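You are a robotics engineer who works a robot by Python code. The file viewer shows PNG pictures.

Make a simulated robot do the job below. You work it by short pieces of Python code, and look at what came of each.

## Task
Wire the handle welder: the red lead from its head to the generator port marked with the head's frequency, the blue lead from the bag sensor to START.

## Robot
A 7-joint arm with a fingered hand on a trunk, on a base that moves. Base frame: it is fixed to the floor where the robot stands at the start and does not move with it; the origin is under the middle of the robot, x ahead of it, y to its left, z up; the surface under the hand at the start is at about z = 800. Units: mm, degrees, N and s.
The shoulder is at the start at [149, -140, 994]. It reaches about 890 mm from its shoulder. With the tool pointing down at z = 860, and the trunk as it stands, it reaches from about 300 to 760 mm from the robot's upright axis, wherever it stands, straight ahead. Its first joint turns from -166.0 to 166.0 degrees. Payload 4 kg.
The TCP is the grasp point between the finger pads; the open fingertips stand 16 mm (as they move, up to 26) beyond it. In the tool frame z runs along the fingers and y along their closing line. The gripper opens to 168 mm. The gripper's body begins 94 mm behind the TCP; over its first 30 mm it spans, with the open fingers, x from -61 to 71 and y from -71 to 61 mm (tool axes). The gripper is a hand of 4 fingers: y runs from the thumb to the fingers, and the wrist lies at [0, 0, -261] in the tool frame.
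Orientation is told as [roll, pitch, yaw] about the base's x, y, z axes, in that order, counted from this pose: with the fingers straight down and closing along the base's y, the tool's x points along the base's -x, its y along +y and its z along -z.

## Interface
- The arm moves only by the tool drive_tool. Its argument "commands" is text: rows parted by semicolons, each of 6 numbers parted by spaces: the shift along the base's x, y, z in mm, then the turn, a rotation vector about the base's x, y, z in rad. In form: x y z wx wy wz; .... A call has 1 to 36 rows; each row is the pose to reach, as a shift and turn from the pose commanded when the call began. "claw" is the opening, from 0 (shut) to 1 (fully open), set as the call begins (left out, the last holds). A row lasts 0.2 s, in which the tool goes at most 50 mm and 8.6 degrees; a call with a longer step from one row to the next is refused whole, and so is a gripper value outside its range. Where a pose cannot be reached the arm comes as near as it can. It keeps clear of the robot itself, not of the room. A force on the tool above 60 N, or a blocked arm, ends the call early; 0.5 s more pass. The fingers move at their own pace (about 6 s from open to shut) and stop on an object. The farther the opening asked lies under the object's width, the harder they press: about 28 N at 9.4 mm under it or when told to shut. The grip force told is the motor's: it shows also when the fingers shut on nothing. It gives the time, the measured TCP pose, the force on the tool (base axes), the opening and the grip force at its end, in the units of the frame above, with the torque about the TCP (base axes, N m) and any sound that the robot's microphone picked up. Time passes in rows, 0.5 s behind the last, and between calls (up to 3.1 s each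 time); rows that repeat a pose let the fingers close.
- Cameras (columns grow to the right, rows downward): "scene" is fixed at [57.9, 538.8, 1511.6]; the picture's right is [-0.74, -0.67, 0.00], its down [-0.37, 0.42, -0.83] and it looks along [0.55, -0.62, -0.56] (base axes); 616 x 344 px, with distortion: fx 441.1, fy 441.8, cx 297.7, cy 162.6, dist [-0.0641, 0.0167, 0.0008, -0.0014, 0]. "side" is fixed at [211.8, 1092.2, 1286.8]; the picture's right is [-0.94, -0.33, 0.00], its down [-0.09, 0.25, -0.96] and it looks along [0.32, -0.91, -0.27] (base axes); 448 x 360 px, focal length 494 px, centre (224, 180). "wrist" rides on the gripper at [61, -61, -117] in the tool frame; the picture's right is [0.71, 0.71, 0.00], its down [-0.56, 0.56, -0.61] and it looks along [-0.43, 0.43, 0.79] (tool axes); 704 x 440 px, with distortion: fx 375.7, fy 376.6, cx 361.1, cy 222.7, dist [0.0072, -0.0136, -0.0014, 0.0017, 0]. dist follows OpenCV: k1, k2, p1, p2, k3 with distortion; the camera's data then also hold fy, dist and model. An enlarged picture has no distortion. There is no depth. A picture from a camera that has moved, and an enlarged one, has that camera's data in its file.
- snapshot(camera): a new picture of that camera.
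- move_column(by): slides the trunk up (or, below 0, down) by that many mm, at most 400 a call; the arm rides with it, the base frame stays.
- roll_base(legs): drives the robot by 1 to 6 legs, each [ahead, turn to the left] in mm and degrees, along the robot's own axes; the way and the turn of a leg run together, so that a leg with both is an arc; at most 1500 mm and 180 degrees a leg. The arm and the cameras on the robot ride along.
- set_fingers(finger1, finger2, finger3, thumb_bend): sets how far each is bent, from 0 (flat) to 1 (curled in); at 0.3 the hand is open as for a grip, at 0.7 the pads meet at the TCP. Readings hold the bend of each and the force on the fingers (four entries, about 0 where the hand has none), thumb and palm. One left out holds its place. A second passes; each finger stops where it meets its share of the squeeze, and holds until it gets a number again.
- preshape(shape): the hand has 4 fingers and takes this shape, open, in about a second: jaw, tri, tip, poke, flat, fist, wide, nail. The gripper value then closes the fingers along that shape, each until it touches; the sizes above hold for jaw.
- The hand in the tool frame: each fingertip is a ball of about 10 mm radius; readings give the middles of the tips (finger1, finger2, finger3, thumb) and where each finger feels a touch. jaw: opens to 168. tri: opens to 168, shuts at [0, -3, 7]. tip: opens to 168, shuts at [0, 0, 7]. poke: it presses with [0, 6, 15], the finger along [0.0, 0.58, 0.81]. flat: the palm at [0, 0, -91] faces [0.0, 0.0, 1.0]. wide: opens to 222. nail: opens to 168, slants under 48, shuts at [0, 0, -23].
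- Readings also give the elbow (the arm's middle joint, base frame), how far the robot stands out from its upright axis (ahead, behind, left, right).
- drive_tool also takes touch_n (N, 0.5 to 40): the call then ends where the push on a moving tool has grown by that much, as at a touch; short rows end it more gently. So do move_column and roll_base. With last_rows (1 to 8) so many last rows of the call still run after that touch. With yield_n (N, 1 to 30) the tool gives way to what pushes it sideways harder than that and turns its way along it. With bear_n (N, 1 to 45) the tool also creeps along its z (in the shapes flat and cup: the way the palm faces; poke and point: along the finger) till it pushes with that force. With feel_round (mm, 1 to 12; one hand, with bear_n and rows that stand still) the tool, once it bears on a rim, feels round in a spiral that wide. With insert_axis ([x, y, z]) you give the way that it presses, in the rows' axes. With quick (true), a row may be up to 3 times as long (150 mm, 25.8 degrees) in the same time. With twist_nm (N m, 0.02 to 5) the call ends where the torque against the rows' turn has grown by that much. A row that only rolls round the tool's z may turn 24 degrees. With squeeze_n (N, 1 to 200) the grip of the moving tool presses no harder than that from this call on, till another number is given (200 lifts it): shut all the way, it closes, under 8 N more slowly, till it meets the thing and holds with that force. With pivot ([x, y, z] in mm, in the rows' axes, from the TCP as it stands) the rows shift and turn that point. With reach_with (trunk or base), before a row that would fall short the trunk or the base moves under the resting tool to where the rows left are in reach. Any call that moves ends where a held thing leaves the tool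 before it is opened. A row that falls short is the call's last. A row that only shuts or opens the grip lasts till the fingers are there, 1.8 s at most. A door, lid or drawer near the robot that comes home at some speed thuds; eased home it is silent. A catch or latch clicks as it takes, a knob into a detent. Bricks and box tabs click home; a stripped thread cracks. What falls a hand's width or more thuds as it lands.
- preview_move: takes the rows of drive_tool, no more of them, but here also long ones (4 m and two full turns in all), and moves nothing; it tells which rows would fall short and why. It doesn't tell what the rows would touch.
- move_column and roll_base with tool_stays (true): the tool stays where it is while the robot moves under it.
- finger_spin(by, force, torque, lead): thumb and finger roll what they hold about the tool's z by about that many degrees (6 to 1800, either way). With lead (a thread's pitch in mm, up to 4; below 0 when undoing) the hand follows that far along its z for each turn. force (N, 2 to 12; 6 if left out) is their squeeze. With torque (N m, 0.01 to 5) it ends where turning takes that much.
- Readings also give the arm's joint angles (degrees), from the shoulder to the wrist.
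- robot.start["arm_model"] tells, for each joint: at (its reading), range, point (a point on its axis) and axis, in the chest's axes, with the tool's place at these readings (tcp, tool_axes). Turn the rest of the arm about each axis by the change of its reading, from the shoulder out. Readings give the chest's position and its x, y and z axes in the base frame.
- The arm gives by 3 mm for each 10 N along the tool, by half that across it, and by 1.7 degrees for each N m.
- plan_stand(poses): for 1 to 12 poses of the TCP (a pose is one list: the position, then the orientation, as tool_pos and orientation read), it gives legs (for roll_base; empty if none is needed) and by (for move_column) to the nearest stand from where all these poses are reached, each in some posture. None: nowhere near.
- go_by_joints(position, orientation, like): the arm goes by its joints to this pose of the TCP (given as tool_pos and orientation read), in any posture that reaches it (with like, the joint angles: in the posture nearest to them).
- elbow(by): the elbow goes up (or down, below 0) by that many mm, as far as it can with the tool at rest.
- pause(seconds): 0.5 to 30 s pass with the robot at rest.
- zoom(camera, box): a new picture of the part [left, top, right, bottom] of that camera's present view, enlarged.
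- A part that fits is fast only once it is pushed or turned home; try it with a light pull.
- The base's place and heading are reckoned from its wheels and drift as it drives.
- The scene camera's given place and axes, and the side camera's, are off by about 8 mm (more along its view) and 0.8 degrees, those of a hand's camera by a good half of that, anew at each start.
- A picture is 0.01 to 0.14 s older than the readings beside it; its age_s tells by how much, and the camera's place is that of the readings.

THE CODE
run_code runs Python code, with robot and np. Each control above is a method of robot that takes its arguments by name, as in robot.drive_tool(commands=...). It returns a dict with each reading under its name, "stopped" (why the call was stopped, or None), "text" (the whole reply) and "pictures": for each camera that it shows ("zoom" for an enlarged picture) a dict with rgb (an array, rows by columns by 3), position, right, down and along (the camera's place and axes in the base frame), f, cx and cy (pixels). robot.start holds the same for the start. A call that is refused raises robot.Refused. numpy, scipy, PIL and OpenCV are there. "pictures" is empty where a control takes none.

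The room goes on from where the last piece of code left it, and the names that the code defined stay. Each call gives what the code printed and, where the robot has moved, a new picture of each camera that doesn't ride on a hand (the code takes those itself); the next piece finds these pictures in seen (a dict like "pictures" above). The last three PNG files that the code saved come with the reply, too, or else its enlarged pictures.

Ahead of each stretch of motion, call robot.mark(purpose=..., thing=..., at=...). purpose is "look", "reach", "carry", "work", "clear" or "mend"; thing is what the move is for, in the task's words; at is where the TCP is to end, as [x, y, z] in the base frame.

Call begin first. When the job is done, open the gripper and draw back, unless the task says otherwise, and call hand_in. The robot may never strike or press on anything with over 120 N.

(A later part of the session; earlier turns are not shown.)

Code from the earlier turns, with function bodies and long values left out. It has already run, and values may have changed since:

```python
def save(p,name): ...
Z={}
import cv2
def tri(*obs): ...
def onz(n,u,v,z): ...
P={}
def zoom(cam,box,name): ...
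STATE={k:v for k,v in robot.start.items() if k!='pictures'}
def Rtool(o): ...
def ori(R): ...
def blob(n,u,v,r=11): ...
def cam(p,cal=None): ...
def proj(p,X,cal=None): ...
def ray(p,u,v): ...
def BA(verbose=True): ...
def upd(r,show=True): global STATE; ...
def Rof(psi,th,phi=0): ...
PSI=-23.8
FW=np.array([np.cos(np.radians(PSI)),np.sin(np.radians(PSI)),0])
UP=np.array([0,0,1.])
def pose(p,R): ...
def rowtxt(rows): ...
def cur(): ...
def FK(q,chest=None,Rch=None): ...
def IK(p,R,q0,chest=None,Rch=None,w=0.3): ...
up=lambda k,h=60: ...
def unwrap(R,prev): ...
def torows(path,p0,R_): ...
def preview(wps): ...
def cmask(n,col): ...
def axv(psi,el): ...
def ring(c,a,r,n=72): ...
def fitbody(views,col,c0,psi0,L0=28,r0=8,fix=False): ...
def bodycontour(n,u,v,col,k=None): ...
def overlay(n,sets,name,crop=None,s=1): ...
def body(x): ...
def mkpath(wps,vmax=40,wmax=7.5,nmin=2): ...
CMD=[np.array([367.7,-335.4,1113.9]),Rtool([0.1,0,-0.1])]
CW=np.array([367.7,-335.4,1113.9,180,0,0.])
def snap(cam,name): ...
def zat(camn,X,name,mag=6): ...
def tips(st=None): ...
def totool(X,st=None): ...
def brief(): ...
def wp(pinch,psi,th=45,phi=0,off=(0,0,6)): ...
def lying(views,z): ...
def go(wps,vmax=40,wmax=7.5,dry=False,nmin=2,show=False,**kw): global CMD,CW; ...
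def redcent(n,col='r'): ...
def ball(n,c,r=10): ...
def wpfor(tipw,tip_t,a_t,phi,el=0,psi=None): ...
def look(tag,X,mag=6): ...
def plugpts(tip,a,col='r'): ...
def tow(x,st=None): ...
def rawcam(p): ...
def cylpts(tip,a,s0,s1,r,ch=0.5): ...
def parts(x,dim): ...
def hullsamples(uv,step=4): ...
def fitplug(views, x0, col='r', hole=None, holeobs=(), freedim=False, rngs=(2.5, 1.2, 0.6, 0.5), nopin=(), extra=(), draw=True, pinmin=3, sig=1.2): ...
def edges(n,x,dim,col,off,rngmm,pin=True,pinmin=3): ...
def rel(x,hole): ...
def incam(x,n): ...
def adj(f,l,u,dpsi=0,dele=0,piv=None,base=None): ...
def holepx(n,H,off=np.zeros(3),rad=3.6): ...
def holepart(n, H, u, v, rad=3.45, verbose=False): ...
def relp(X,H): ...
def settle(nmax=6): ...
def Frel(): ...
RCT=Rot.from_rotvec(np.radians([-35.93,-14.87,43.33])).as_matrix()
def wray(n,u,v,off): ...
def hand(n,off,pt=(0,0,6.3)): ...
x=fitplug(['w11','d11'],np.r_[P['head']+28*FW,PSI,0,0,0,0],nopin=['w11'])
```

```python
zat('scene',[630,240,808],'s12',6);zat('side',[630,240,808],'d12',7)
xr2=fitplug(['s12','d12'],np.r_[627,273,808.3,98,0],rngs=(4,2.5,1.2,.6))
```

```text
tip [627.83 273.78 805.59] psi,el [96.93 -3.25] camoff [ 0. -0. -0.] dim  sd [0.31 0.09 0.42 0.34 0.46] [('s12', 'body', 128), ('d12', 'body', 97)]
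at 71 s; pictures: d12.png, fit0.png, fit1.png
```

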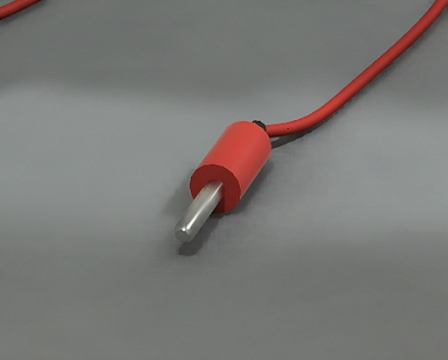

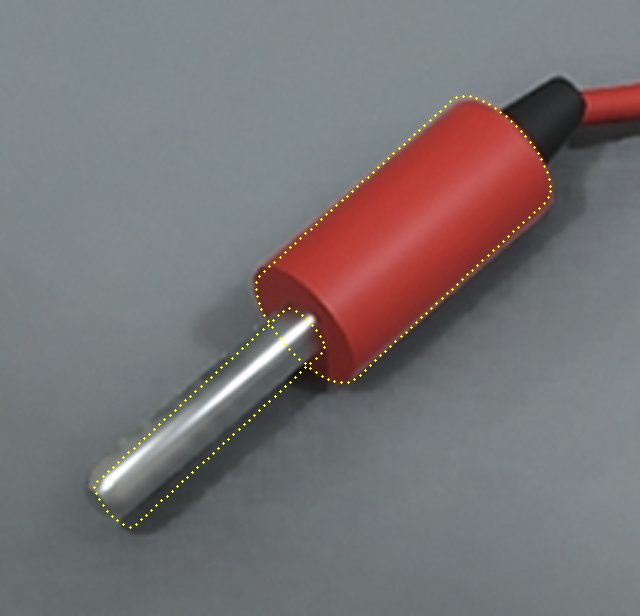

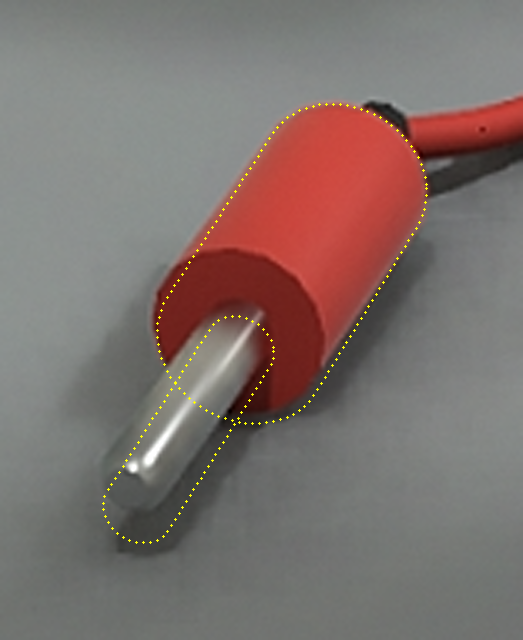

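```python
w=wp([633.4,228.1,811.6],98,43)
robot.mark(purpose='reach',thing='red lead, second plug',at=[float(v) for v in w[:3]])
go([adj(-25,0,32),[715,238,885,37,43,4],w+[3,0,35,0,0,0],w+[0,0,14,0,0,0]],vmax=25,wmax=7)
zoom('wrist',[260,50,500,280],'w13');zat('scene',[630,240,815],'s13',6);zat('side',[630,240,815],'d13',7)
x=fitplug(['w13','s13','d13'],np.r_[627,273.5,808.3,98,0],rngs=(3,2,1.2,.6,.5))
print('pinch target',x[:3]-46*axv(*x[3:5]),'hand',hand('w13',x[5:8]),tips()[[1,3]].mean(0))
```

```text
t 75.8 pos [636.4, 222.9, 828.0] ori [0.0, 43.1, -82.1] F [-0.2, 1.2, 0.4] None T [0.02, -0.04, 0.0] 
  bend [0.0, 0.63, 1.0, 0.63] ff [0.1, 0.0, 0.0, 0.0, 0.1, 0.0] tips [[126.2, 0.0, -14.8], [-0.6, 23.8, 6.5], [24.3, -0.1, -52.5], [0.4, -24.6, 7.4]] q [-2.9, 6.0, 57.1, 82.0, -55.2, 35.3, 24.8] stop None
  > opening: 115.3
  > grasp_force: 0.1
tip [628.25 274.02 806.58] psi,el [96.37 -2.28] camoff [ 0.21 -1.81  1.16] dim  sd [0.23 0.1  0.41 0.23 0.45] [('w13', 'body', 115), ('w13', 'pin', 53), ('s13', 'body', 98), ('d13', 'body', 99)]
pinch target [633.35 228.34 808.41] hand [637.95 227.25 821.89] [635.36 227.48 822.86]
at 76 s; pictures: scene, side, fit0.png, fit1.png, fit2.png
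```

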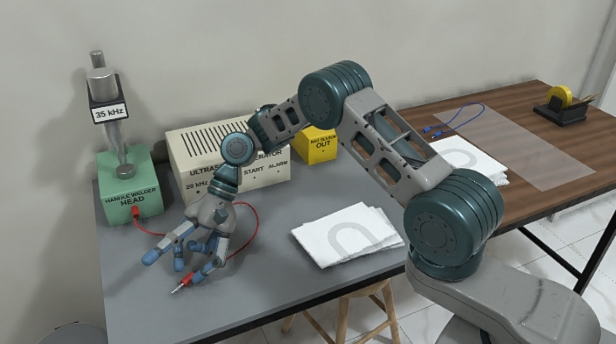

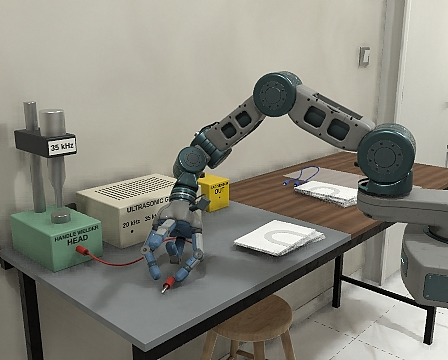

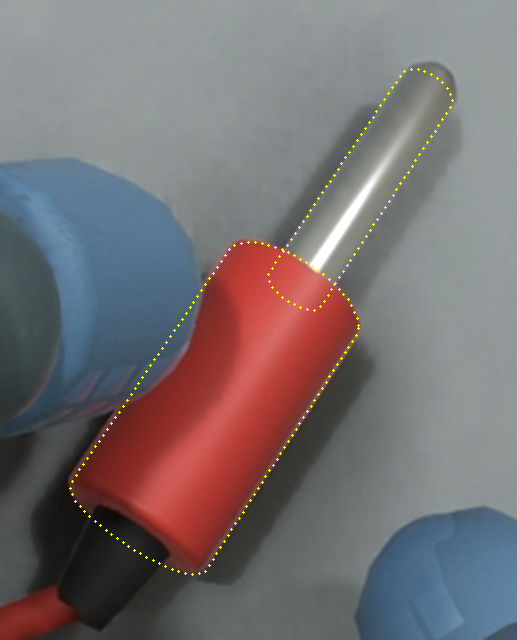

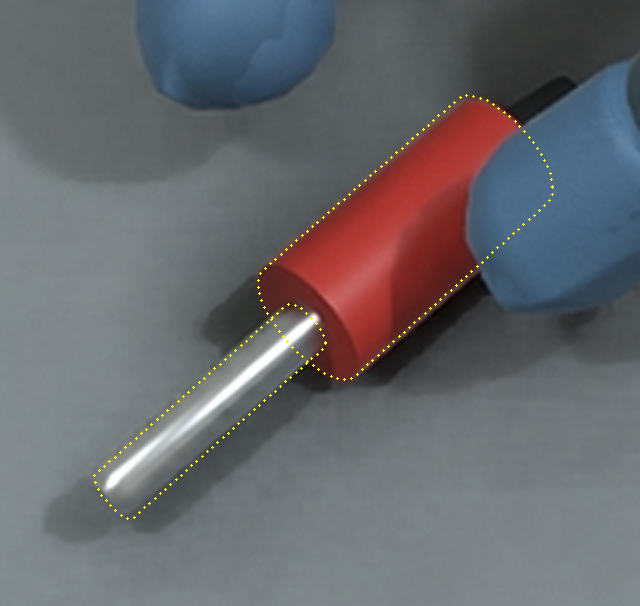

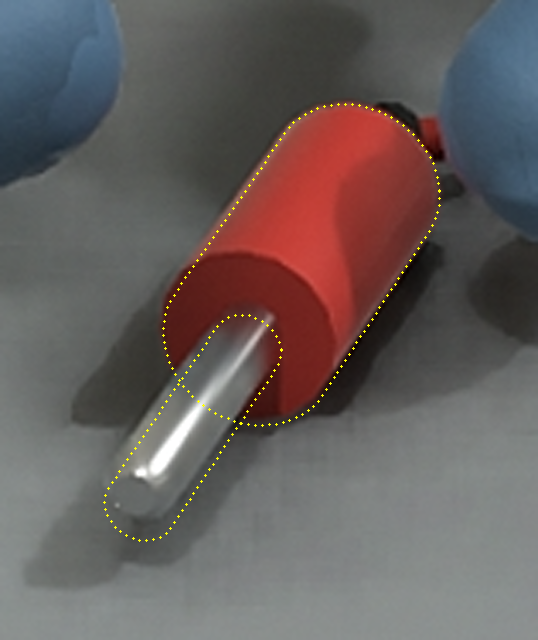

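```python
def sync(p):
    CW[:3]=p;CMD[0]=np.array(p,float)
sync([636.7,223.0,827.8])
w=wp([633.4,228.3,811.8],97.5,43)
go([w],vmax=5);print(tips())
upd(robot.set_fingers(finger2=0.66,thumb_bend=0.66),False);brief();print(tips())
zoom('wrist',[260,50,500,280],'w13');zat('scene',[630,240,815],'s13',6);zat('side',[630,240,815],'d13',8)
```

```text
t 77.1 pos [634.5, 223.0, 817.2] ori [0.0, 43.2, -82.6] F [0.6, -0.2, 1.9] None T [0.03, 0.01, 0.0] 
  bend [0.0, 0.63, 1.0, 0.63] ff [0.1, 0.7, 0.1, 0.1, 0.6, 0.1] tips [[126.2, 0.0, -14.8], [-0.6, 23.8, 6.5], [24.3, -0.1, -52.5], [-0.8, -23.8, 7.0]] q [-3.0, 6.0, 57.7, 83.4, -53.8, 33.7, 23.2] stop None
  > opening: 115.2
  > grasp_force: 0.9
  > touch: [-, [-5.7, 24.8, 18.2], -, [-6.4, -25.1, 18.2]]
[[623.96 304.18 914.38]
 [657.59 230.04 812.05]
 [636.75 204.91 872.11]
 [610.36 224.11 811.55]]
t 78.4 pos [634.4, 223.3, 815.5] ori [-0.1, 43.2, -82.6] F [-0.7, -0.9, 1.7] [-0.15, -0.31, 2.95] T [0.01, 0.09, 0.02] 
  bend [0.0, 0.65, 1.0, 0.64] ff [0.0, 0.0, 0.1, 0.0, 1.8, 0.0] tips [[126.2, 0.0, -14.8], [0.3, 21.0, 5.6], [24.3, -0.1, -52.5], [0.1, -20.4, 5.9]] q [-3.0, 6.0, 57.7, 83.4, -53.8, 33.7, 23.1] stop None
  > opening: 114.7
  > grasp_force: 1.2
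  > touch: [-, -, -, [-7.3, -22.7, 17.1]]
[[623.88 304.49 912.68]
 [654.69 230.05 811.6 ]
 [636.74 205.23 870.41]
 [613.63 224.72 811.29]]
at 78 s; pictures: scene, side, w13.png, s13.png, d13.png
```

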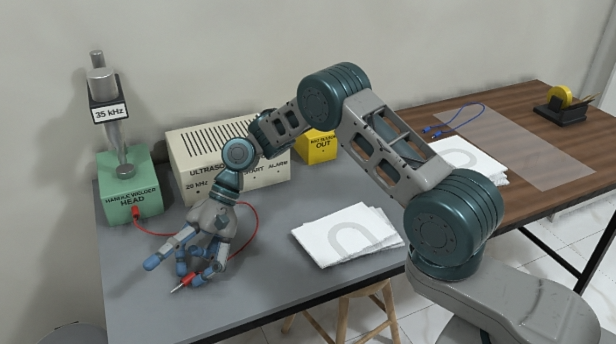

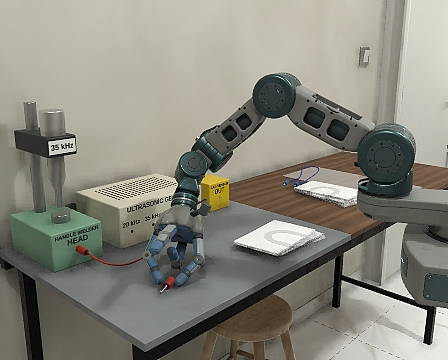

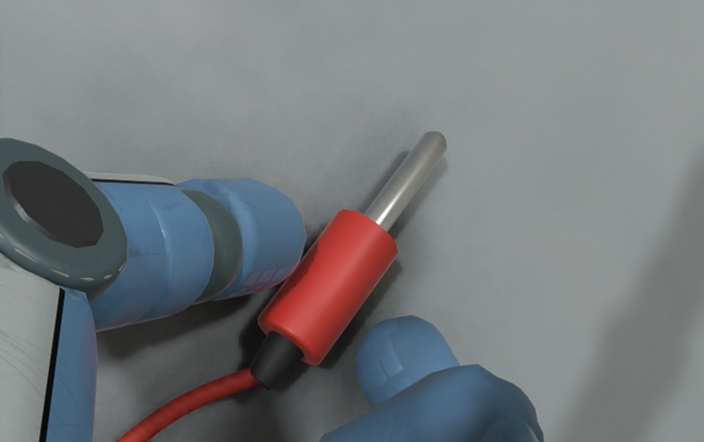

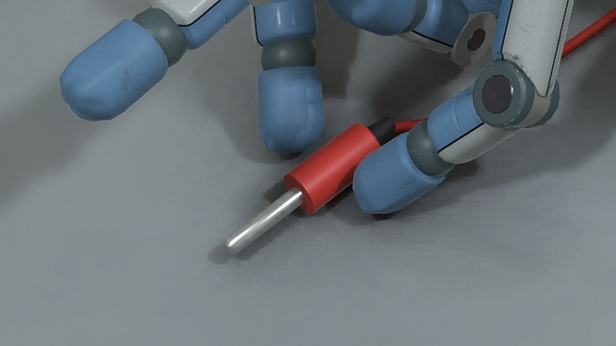

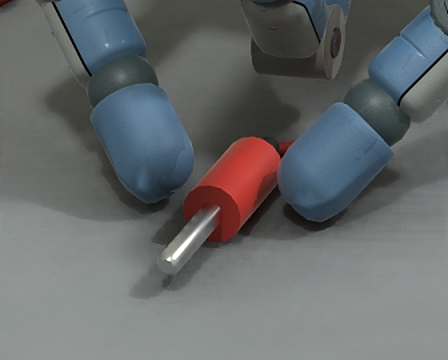

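```python
x=fitplug(['w13','s13','d13'],np.r_[632,274,808.3,92,0],rngs=(3,2,1.2,.6,.5),extra=[('s13',229,246,.5),('d13',166,266,0)],draw=False)
c=x[:3]-46*axv(*x[3:5]);print(c)
w=wp([c[0]-0.5,c[1]+0.5,812.1],x[3]+1,43)
go([w],vmax=5,wmax=4);print(tips())
upd(robot.set_fingers(finger2=0.684,thumb_bend=0.68),False);settle();brief();print(tips())
zoom('wrist',[260,50,500,280],'w13');zat('scene',[630,240,815],'s13',6);zat('side',[630,240,815],'d13',8)
```

```text
tip [630.58 274.19 808.32] psi,el [92.88 -0.46] camoff [-0.11 -0.25  0.93] dim  sd [0.16 0.08 0.25 0.15 0.29] [('w13', 'body', 131), ('w13', 'pin', 52), ('s13', 'body', 107), ('d13', 'body', 97)]
[632.89 228.25 808.69]
t 79.6 pos [632.4, 223.1, 817.8] ori [0.0, 42.9, -86.2] F [-0.6, 0.1, 1.7] None T [-0.01, 0.02, 0.01] 
  bend [0.0, 0.64, 1.0, 0.65] ff [0.0, 0.0, 0.0, 0.0, 1.7, 0.0] tips [[126.2, 0.0, -14.8], [-0.1, 21.9, 6.4], [24.3, -0.1, -52.5], [-0.3, -20.2, 7.8]] q [-3.4, 6.5, 55.0, 88.8, -51.3, 29.8, 22.5] stop None
  > opening: 114.2
  > grasp_force: 1.2
  > touch: [-, -, -, [-6.0, -19.9, 17.4]]
[[626.94 305.29 914.55]
 [653.97 228.83 813.04]
 [633.49 205.2  872.8 ]
 [611.91 226.84 811.88]]
   80.9 [0.0, 0.7, 1.0, 0.63] [0.0, 2.3, 0.0, 0.0, 2.3, 0.0] [[0.0, 10.1, 4.7], [0.2, -20.5, 5.5]] [-0.08, -0.56, 3.2]
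   81.5 [0.0, 0.66, 1.0, 0.69] [0.0, 4.7, 0.1, 0.0, 1.4, 0.0] [[0.9, 18.5, 7.8], [0.0, -13.8, 6.7]] [-0.76, -0.28, 3.4]
   82.1 [0.0, 0.68, 1.0, 0.68] [0.0, 5.5, 0.0, 0.0, 4.9, 0.0] [[0.1, 13.7, 8.5], [-0.9, -16.8, 7.9]] [1.74, -0.19, 4.41]
   82.6 [0.0, 0.67, 1.0, 0.68] [0.1, 2.3, 0.0, 0.0, 4.8, 0.0] [[0.3, 16.4, 5.9], [0.2, -15.5, 7.4]] [-0.16, 0.24, 2.85]
   83.1 [0.0, 0.68, 1.0, 0.68] [0.0, 6.1, 0.1, 0.0, 4.4, 0.0] [[-0.3, 13.9, 8.3], [0.6, -16.3, 8.6]] [0.77, 0.07, 3.35]
   83.6 [0.0, 0.68, 1.0, 0.68] [0.1, 4.9, 0.0, 0.1, 6.4, 0.1] [[0.5, 14.2, 6.7], [0.6, -16.3, 8.6]] [1.27, -0.28, 3.54]
t 84.1 pos [634.1, 223.1, 817.6] ori [0.2, 43.1, -86.0] F [1.1, 0.2, 3.3] [0.83, 0.16, 3.05] T [0.03, 0.03, 0.01] 
  bend [0.0, 0.68, 1.0, 0.68] ff [0.0, 4.9, 0.1, 0.1, 6.4, 0.1] tips [[126.2, 0.0, -14.8], [0.5, 14.2, 6.7], [24.3, -0.1, -52.5], [0.6, -16.3, 8.6]] q [-3.4, 6.4, 55.0, 88.7, -51.5, 29.9, 22.5] stop None
  > opening: 114.2
  > grasp_force: 5.3
  > touch: [-, [-0.5, 6.3, 9.0], -, [-3.4, -11.0, 12.2]]
[[628.33 304.93 914.64]
 [647.95 228.99 813.09]
 [635.08 205.   872.54]
 [617.43 228.3  811.69]]
at 84 s; pictures: scene, side, w13.png, s13.png, d13.png
```

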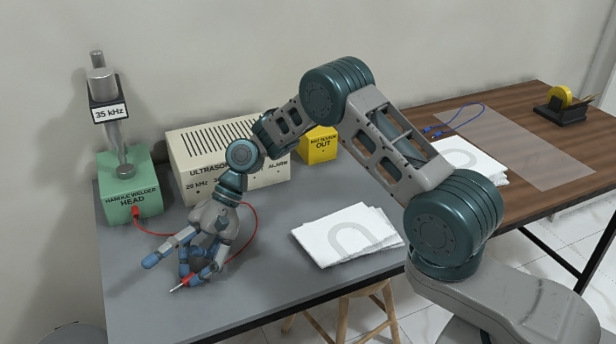

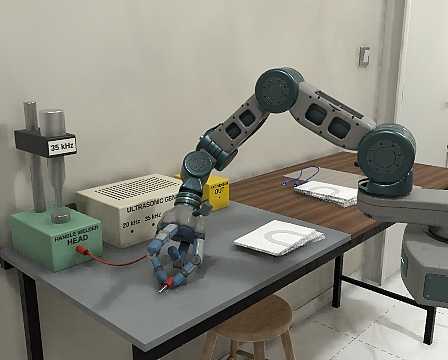

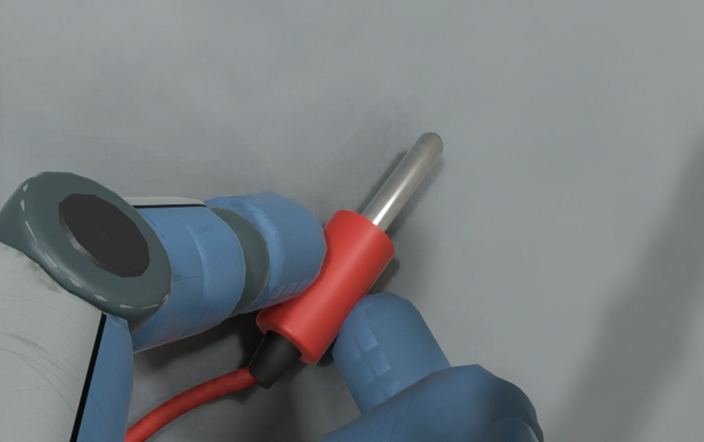

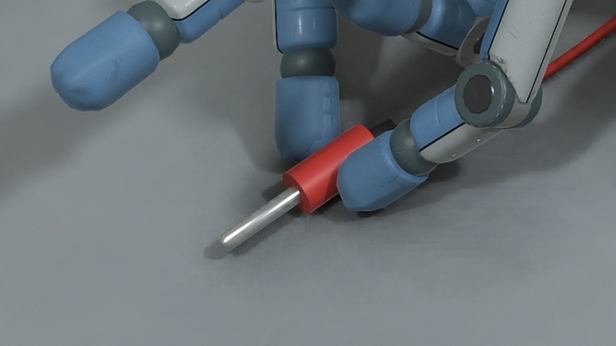

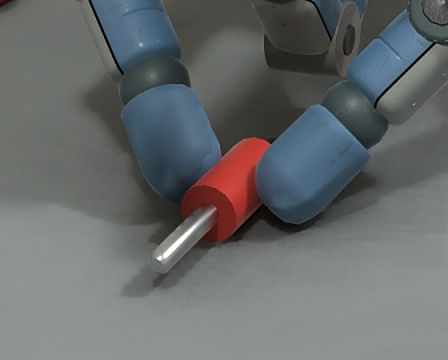

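```python
robot.mark(purpose='carry',thing='red lead, second plug',at=[float(v) for v in P['35']-55*FW+8*UP])
go([CW+[0,0,25,0,0,0]],vmax=5);print(tips())
X=tips()[[1,3]].mean(0)
zoom('wrist',[300,80,470,270],'w14');zat('scene',X+[0,15,0],'s14',6);zat('side',X+[0,15,0],'d14',8)
```

```text
t 85.8 pos [632.9, 224.1, 839.7] ori [0.1, 43.1, -86.2] F [-0.4, 0.0, 0.9] None T [0.0, 0.03, 0.02] 
  bend [0.0, 0.68, 1.0, 0.68] ff [0.0, 2.5, 0.0, 0.1, 2.7, 0.1] tips [[126.2, 0.0, -14.8], [0.6, 15.2, 6.6], [24.3, -0.1, -52.5], [-0.1, -15.0, 7.9]] q [-3.4, 6.4, 51.4, 89.7, -52.6, 31.5, 24.9] stop None
  > opening: 114.1
  > grasp_force: 2.9
  > touch: [-, [-0.9, 8.0, 8.4], -, [-2.5, -8.4, 9.7]]
[[627.44 305.95 936.74]
 [647.75 230.03 835.31]
 [633.91 206.   894.64]
 [617.59 228.44 833.84]]
at 86 s; pictures: scene, side, w14.png, s14.png, d14.png
```

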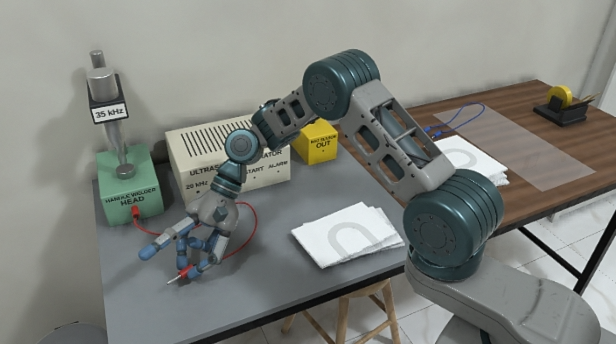

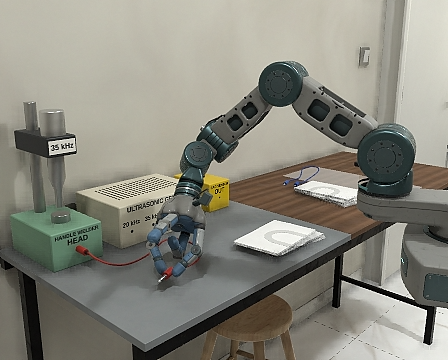

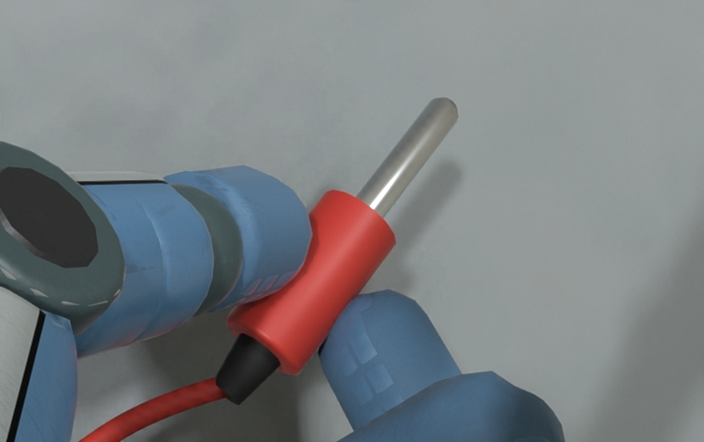

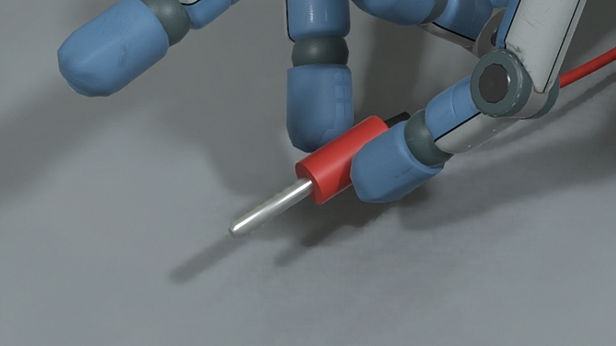

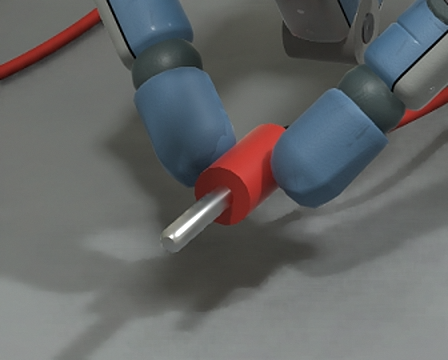

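```python
t0=tri(('s14',232,233),('d14',168,243))[0]
x14=fitplug(['w14','s14','d14'],np.r_[t0,89,0],rngs=(3,2,1.2,.6,.5),extra=[('s14',233,232,.5),('d14',168,243,0)],draw=False)
def intool(x,n):
    o,Rc=rawcam(Z[n]);Rt=Rc@RCT.T
    return (x[:3]-o-x[5:8])@Rt+np.array([61.2,-62.8,-118]),axv(*x[3:5])@Rt
GT,GA=intool(x14,'w14');print(GT,GA,totool(x14[:3]),(x14[:3]-CMD[0])@CMD[1])
w=wpfor(P['35']-20*FW,GT,GA,18);print(w)
mid=[655,140,865,35,43,5]
go([mid,w,w+np.r_[35*FW,0,0,0]],dry=True)
q=np.array(STATE['joint angles'])
for p,R in mkpath([CW,mid,w])[1::2]:
    q,e=IK(p,R,q);print(q.round(),'tip',relp(p+R@GT,P['35']).round(),'f1',relp(p+R@np.array([126,0,-15]),P['35']).round())
```

```text
tip [634.28 274.88 832.07] psi,el [88.38  0.53] camoff [-0.03 -1.16  3.23] dim  sd [0.16 0.12 0.22 0.16 0.26] [('w14', 'body', 99), ('w14', 'pin', 60), ('s14', 'body', 92), ('d14', 'body', 77)]
[30.13  4.7  41.95] [0.73 0.1  0.67] [31.72  4.67 40.14] [30.14  5.   40.99]
[717.76  28.26 850.65 -18.03  44.26  17.94]
18 every row is in reach
fingertips at the last pose, as now bent (base frame): [[817.0, -40.0, 944.0], [750.0, 0.0, 841.0], [727.0, 4.0, 902.0], [761.0, 28.0, 849.0]]
[ 27. -36.  50.  90. -45.  21.  38.] tip [-235.  182.   -3.] f1 [-249.  210.  104.]
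[ 36. -47.  44.  99. -37.  10.  47.] tip [-211.  168.    5.] f1 [-216.  199.  112.]
[ 42. -56.  39. 105. -28.   2.  60.] tip [-184.  148.   11.] f1 [-178.  179.  118.]
[ 45. -64.  36. 109. -18.  -5.  74.] tip [-155.  125.   14.] f1 [-139.  152.  121.]
[ 47. -69.  34. 112.  -7.  -9.  90.] tip [-126.   98.   14.] f1 [-100.  117.  120.]
[ 46. -71.  34. 113.   2. -11. 106.] tip [-93.  68.  11.] f1 [-61.  76. 118.]
[ 44. -70.  36. 113.  11. -13. 122.] tip [-59.  37.   7.] f1 [-23.  29. 113.]
[ 40. -66.  38. 112.  18. -14. 135.] tip [-27.   7.   2.] f1 [  6. -16. 106.]
at 86 s; pictures: scene, side
```

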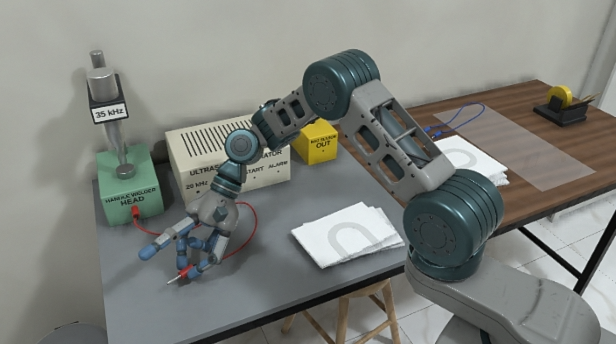

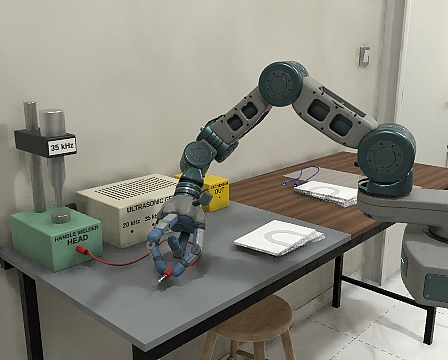

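```python
go([mid,w],vmax=22,wmax=6)
H=P['35']
zoom('wrist',[335,35,495,235],'w15');zat('side',H-30*FW,'d15',8);zat('scene',H-30*FW,'s15',5)
```

```text
t 90.6 pos [718.5, 27.5, 850.0] ori [-24.3, 41.7, 145.2] F [0.2, 1.5, -0.1] None T [-0.02, 0.04, 0.02] 
  bend [0.0, 0.68, 1.0, 0.68] ff [0.1, 2.5, 0.0, 0.2, 2.7, 0.0] tips [[126.2, 0.0, -14.8], [0.6, 15.2, 6.6], [24.3, -0.1, -52.5], [-0.1, -15.0, 7.9]] q [-25.1, 34.1, 32.8, 123.5, -6.7, -23.0, 106.5] stop None
  > opening: 114.1
  > grasp_force: 2.7
  > touch: [-, [-0.9, 7.8, 9.2], -, [-1.8, -8.4, 8.2]]
at 91 s; pictures: scene, side, w15.png, d15.png, s15.png
```

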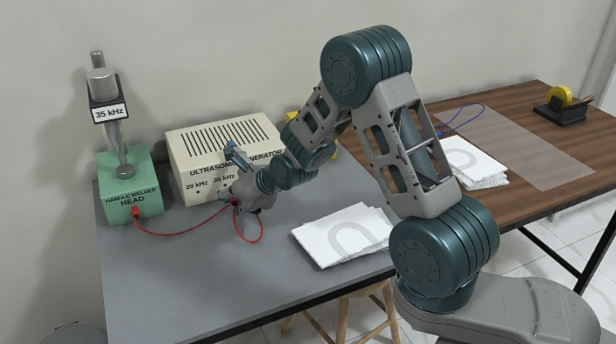

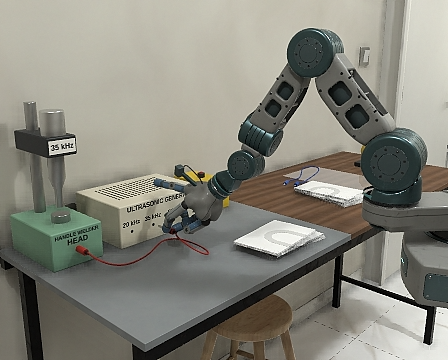

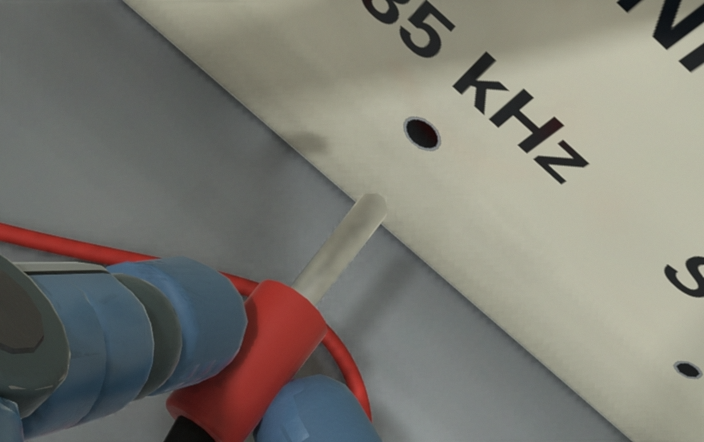

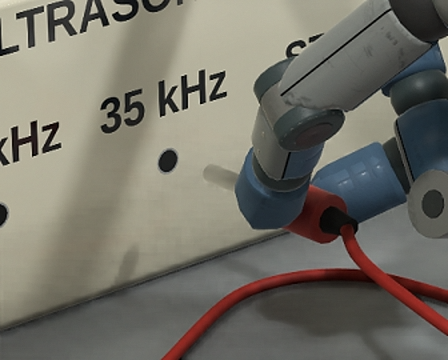

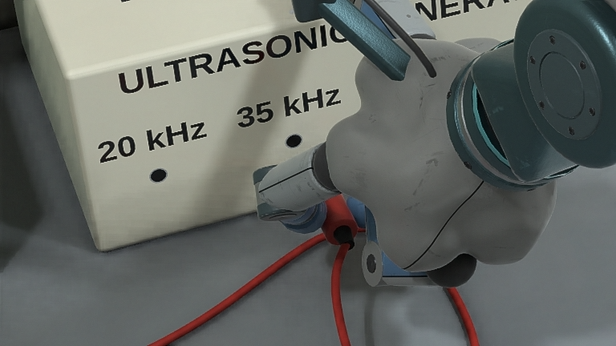

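```python
h=blob('w15',422,133,24);print(h,blob('d15',168,160,16),proj('d15',H))
x15=fitplug(['w15','d15'],np.r_[H-20*FW,PSI,0,0,0,0],hole=H,holeobs=[h],rngs=(0,2.5,1.2,.6,.5),extra=[('d15',209,173,1)]);rel(x15,H);print(intool(x15,'w15'))
```

```text
('w15', np.float64(421.6953079564002), np.float64(133.33444646642778)) ('d15', np.float64(167.46909972437155), np.float64(160.55767719368157)) [167.35 160.87]
tip [766.14   9.57 841.45] psi,el [-23.89   0.73] camoff [0.9  1.47 2.52] dim  sd [0.11 0.11 0.19 0.1  0.25] [('w15', 'body', 79), ('w15', 'pin', 58), ('d15', 'body', 52)]
tip rel hole fwd,left,up [-18.96  -1.01   0.84] dpsi -0.09 el 0.73
(array([30.58,  4.42, 41.04]), array([0.74, 0.09, 0.66]))
at 91 s; pictures: fit0.png, fit1.png
```

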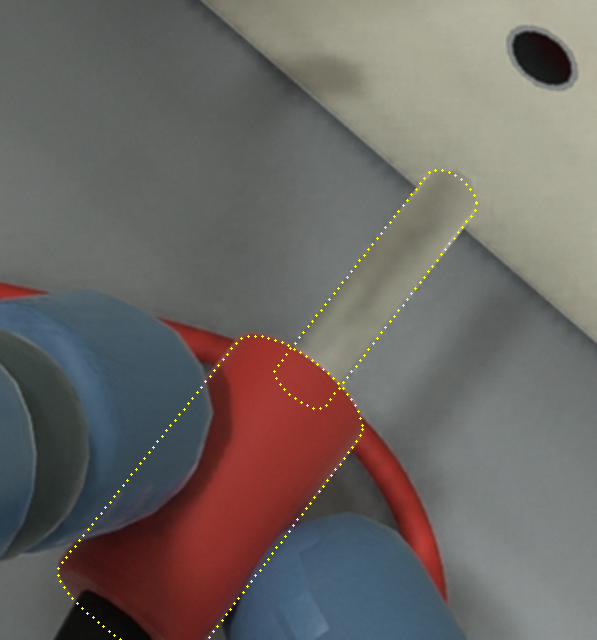

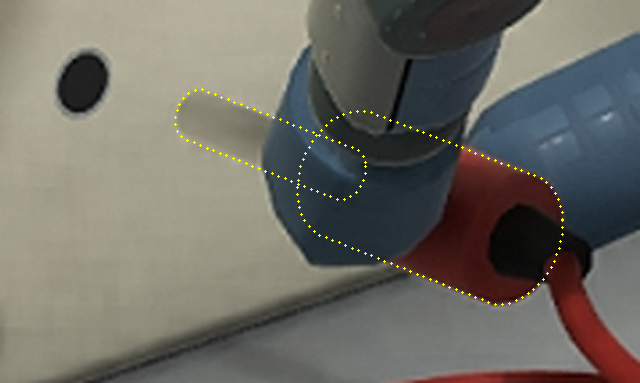

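```python
go([adj(15.5,1.0,-0.8)],vmax=7)
zoom('wrist',[335,70,475,240],'w16');zat('side',H-20*FW,'d16',8)
def darkpx(n,H,off=np.zeros(3),rad=3.6):
    u,v=proj(n,H-off);sc=Z[n]['f']/np.linalg.norm(cam(Z[n])[0]-H)
    g=cv2.GaussianBlur(Z[n]['rgb'].astype(np.float32).max(2),(0,0),rad*sc*0.25);k=int(4*sc)
    u0,v0=max(0,int(u)-k),max(0,int(v)-k);s=g[v0:int(v)+k+1,u0:int(u)+k+1];j,i=np.unravel_index(s.argmin(),s.shape);return u0+i,v0+j
h=holepart('w16',H,*darkpx('w16',H,np.array([1,.5,2])))
x16=fitplug(['w16','d16'],np.r_[H-3.5*FW,PSI,0,0,0,0],hole=H,holeobs=[h],rngs=(0,2.5,1.2,.6,.5));rel(x16,H);print(intool(x16,'w16'))
```

```text
t 91.6 pos [733.7, 22.0, 849.9] ori [-24.3, 41.7, 145.5] F [-0.7, -0.2, 0.1] None T [0.0, 0.0, -0.01] 
  bend [0.0, 0.68, 1.0, 0.68] ff [0.1, 2.4, 0.0, 0.0, 2.6, 0.1] tips [[126.2, 0.0, -14.8], [0.6, 15.2, 6.6], [24.3, -0.1, -52.5], [-0.1, -15.0, 7.9]] q [-24.2, 33.3, 34.5, 120.0, -6.7, -21.1, 106.5] stop None
  > opening: 114.1
  > grasp_force: 2.7
  > touch: [-, [-0.7, 8.1, 8.0], -, [-2.2, -9.0, 7.4]]
hole [418.69 132.54] radius 3.69
tip [780.66   4.48 841.27] psi,el [-23.97   1.02] camoff [0.93 1.55 2.16] dim  sd [0.13 0.09 0.22 0.11 0.29] [('w16', 'body', 91), ('w16', 'pin', 60), ('d16', 'body', 50)]
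tip rel hole fwd,left,up [-3.63  0.2   0.65] dpsi -0.17 el 1.02
(array([30.82,  4.36, 40.73]), array([0.75, 0.09, 0.66]))
at 92 s; pictures: scene, side, d16.png, fit0.png, fit1.png
```

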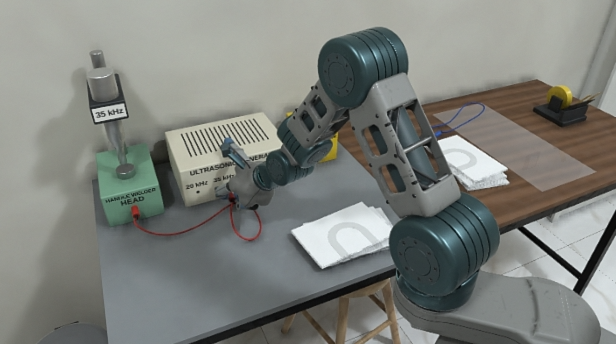

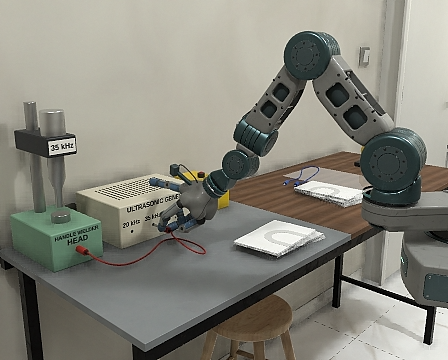

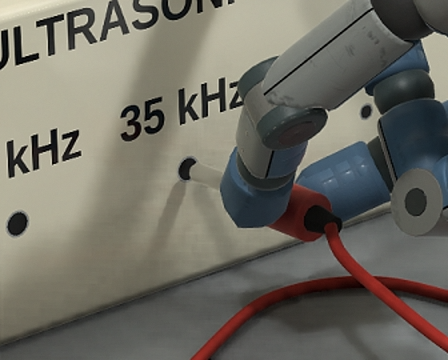

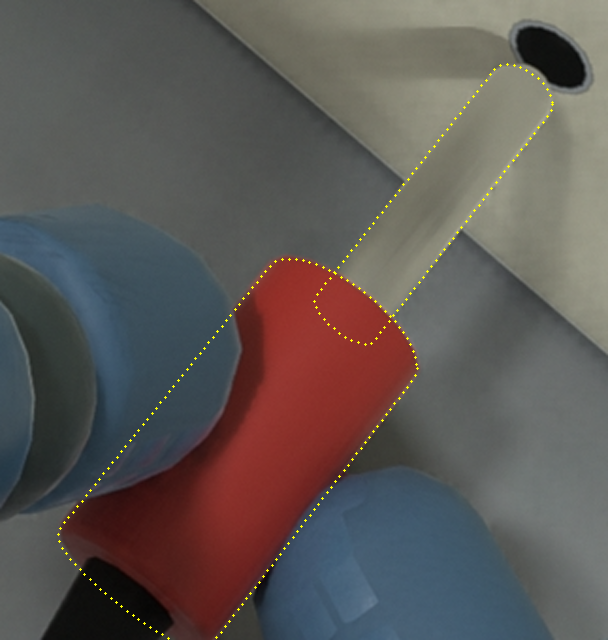

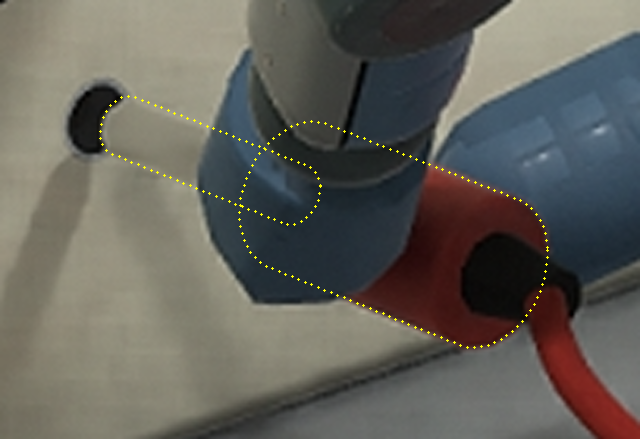

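```python
robot.mark(purpose='work',thing='red lead plug into 35 kHz port',at=[float(v) for v in CW[:3]+20*FW])
go([adj(1.5,-0.2,-0.6),adj(8.5,-0.2,-0.6)],vmax=1.6,touch_n=3.5);Frel()
zoom('wrist',[335,70,475,240],'w17');zat('side',H-20*FW,'d17',8)
x17=fitplug(['w17','d17'],np.r_[H+4.5*FW,PSI,0,1,1,2],rngs=(2.5,1.2,.6,.5),pinmin=9);rel(x17,H)
slip=np.linalg.norm(intool(x17,'w17')[0]-intool(x16,'w16')[0]);print('slip',slip)
if slip<1.8:
    go([adj(11.5,0,0)],vmax=2,touch_n=4);Frel()
    zoom('wrist',[320,90,460,260],'w17');zat('side',H-20*FW,'d17',8)
    x17=fitplug(['w17','d17'],np.r_[H+14*FW,PSI,0,1,1,2],rngs=(2.5,1.2,.6,.5),pinmin=18);rel(x17,H)
```

```text
t 93.5 pos [740.0, 19.1, 849.3] ori [-24.3, 41.7, 145.3] F [1.1, -0.4, -0.3] None T [0.02, 0.01, -0.01] 
  bend [0.0, 0.68, 1.0, 0.68] ff [0.0, 2.5, 0.1, 0.0, 2.7, 0.0] tips [[126.2, 0.0, -14.8], [0.6, 15.2, 6.6], [24.3, -0.1, -52.5], [-0.1, -15.0, 7.9]] q [-23.6, 32.9, 35.4, 118.3, -6.8, -20.3, 106.4] stop None
  > opening: 114.1
  > grasp_force: 2.2
  > touch: [-, [-1.7, 8.5, 8.8], -, [-2.0, -7.9, 8.5]]
F fwd,left,up [ 1.17  0.08 -0.3 ]
tip [789.87   0.61 842.03] psi,el [-21.12   3.44] camoff [2.52 0.5  1.78] dim  sd [0.53 1.16 0.56 0.31 0.35] [('w17', 'body', 87), ('w17', 'pin', 21), ('d17', 'body', 52)]
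tip rel hole fwd,left,up [6.37 0.37 1.41] dpsi 2.68 el 3.44
slip 1.9575774151292014
at 94 s; pictures: scene, side, d17.png, fit0.png, fit1.png
```

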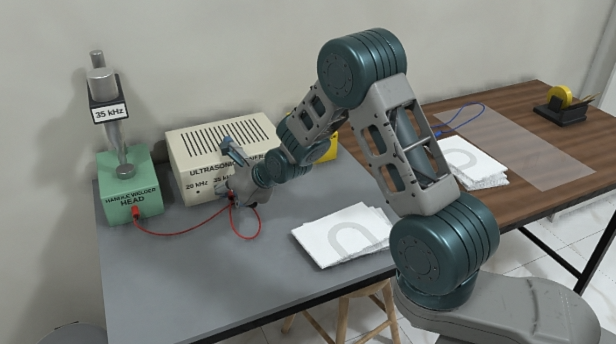

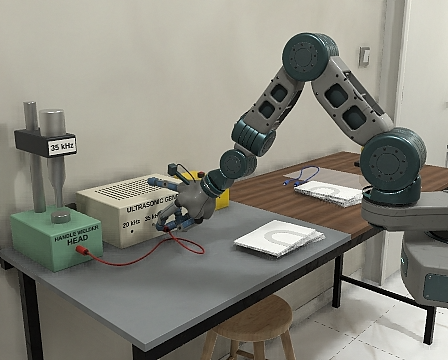

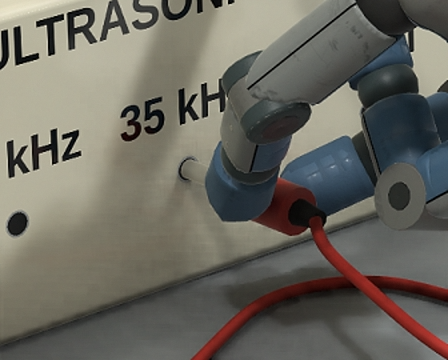

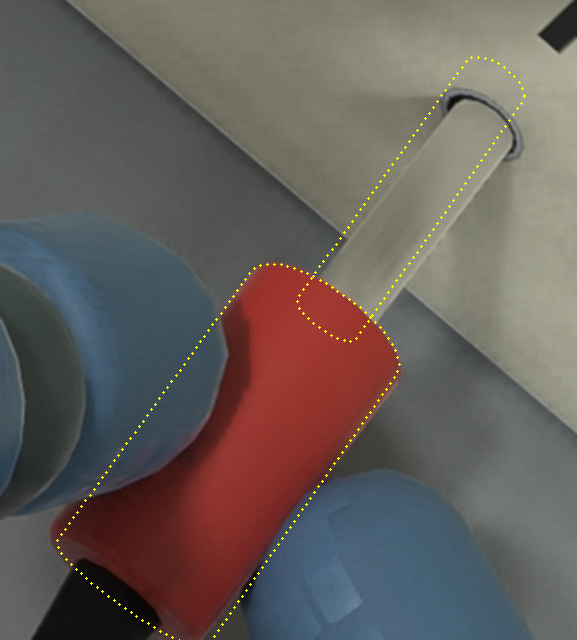

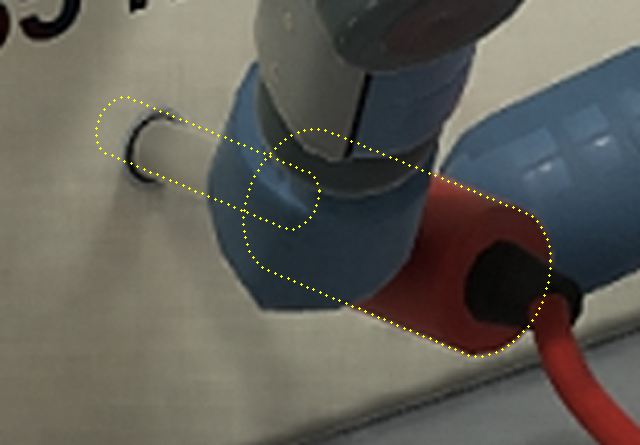

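```python
go([adj(12.5,0,0)],vmax=2,touch_n=4.5);Frel()
zoom('wrist',[320,90,460,260],'w17');zat('side',H-20*FW,'d17',8)
```

```text
t 95.6 pos [751.0, 14.5, 849.1] ori [-24.3, 41.7, 145.3] F [-2.8, 0.0, 1.4] None T [0.03, 0.03, -0.01] 
  bend [0.0, 0.67, 1.0, 0.68] ff [0.1, 3.3, 0.0, 0.0, 2.6, 0.0] tips [[126.2, 0.0, -14.8], [0.3, 13.8, 7.8], [24.3, -0.1, -52.5], [-0.2, -15.1, 7.2]] q [-22.8, 32.3, 36.6, 115.6, -6.9, -18.8, 106.4] stop None
  > opening: 114.1
  > grasp_force: 3.2
  > touch: [-, [-0.9, 6.9, 10.7], -, [-2.4, -7.8, 8.7]]
F fwd,left,up [-2.56 -1.13  1.4 ]
at 96 s; pictures: scene, side, w17.png, d17.png
```

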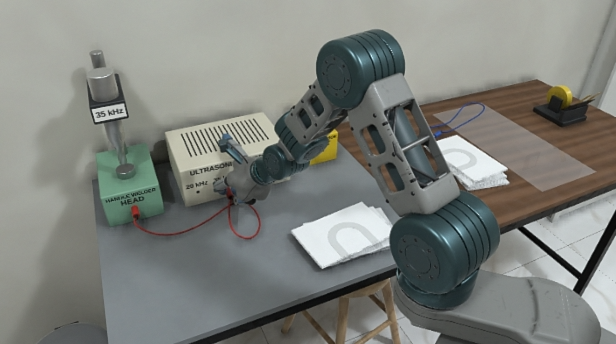

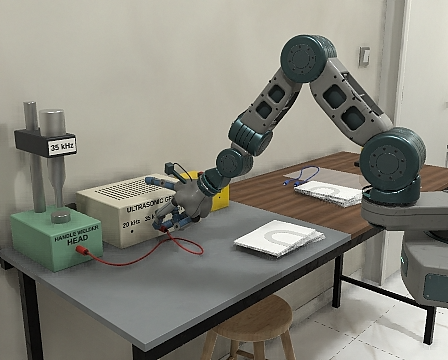

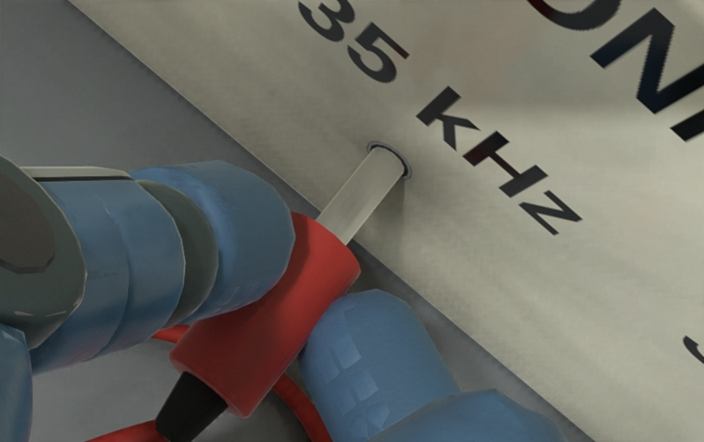

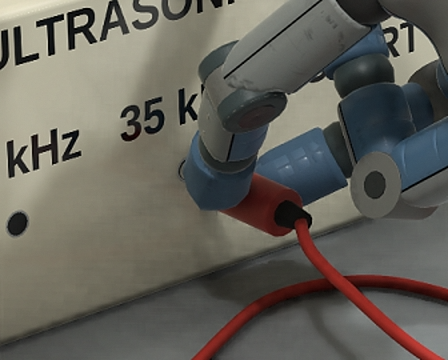

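```python
upd(robot.set_fingers(finger2=0.65,thumb_bend=0.65),False);brief()
zoom('wrist',[320,90,460,260],'w17');zat('side',H-20*FW,'d17',8)
h=holepart('w17',H,*darkpx('w17',H,np.array([1,1,2]))) if False else None
x17=fitplug(['w17','d17'],np.r_[H+11.5*FW,PSI,0,1,1,2],rngs=(3.5,2.5,1.2,.6,.5),pinmin=15);rel(x17,H)
print('rear',relp(x17[:3]-58.4*axv(*x17[3:5]),H),'hand',relp(hand('w17',x17[5:8]),H),relp(tips()[[1,3]].mean(0),H),relp(CMD[0]+CMD[1]@np.array([0,0,6.3]),H))
```

```text
t 96.6 pos [751.5, 13.2, 848.5] ori [-24.3, 41.7, 145.3] F [-1.0, 0.4, 0.2] [-0.21, -0.27, 0.09] T [0.02, 0.02, 0.02] 
  bend [0.0, 0.65, 1.0, 0.65] ff [0.0, 0.0, 0.0, 0.1, 0.0, 0.0] tips [[126.2, 0.0, -14.8], [0.5, 20.0, 7.1], [24.3, -0.1, -52.5], [0.8, -21.5, 7.3]] q [-22.8, 32.2, 36.8, 115.4, -6.9, -18.8, 106.4] stop None
  > opening: 114.6
  > grasp_force: 0.0
tip [795.06  -3.87 840.03] psi,el [-23.51   2.51] camoff [ 2.09 -0.    2.44] dim  sd [0.51 1.06 0.51 0.12 0.22] [('w17', 'body', 120), ('w17', 'pin', 30), ('d17', 'body', 74)]
tip rel hole fwd,left,up [12.92 -1.63 -0.59] dpsi 0.29 el 2.51
rear [-45.42  -1.93  -3.14] hand [-27.51  -4.57   3.44] [-28.57  -0.89   3.65] [-30.03  -0.8    4.34]
at 97 s; pictures: scene, side, d17.png, fit0.png, fit1.png
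```

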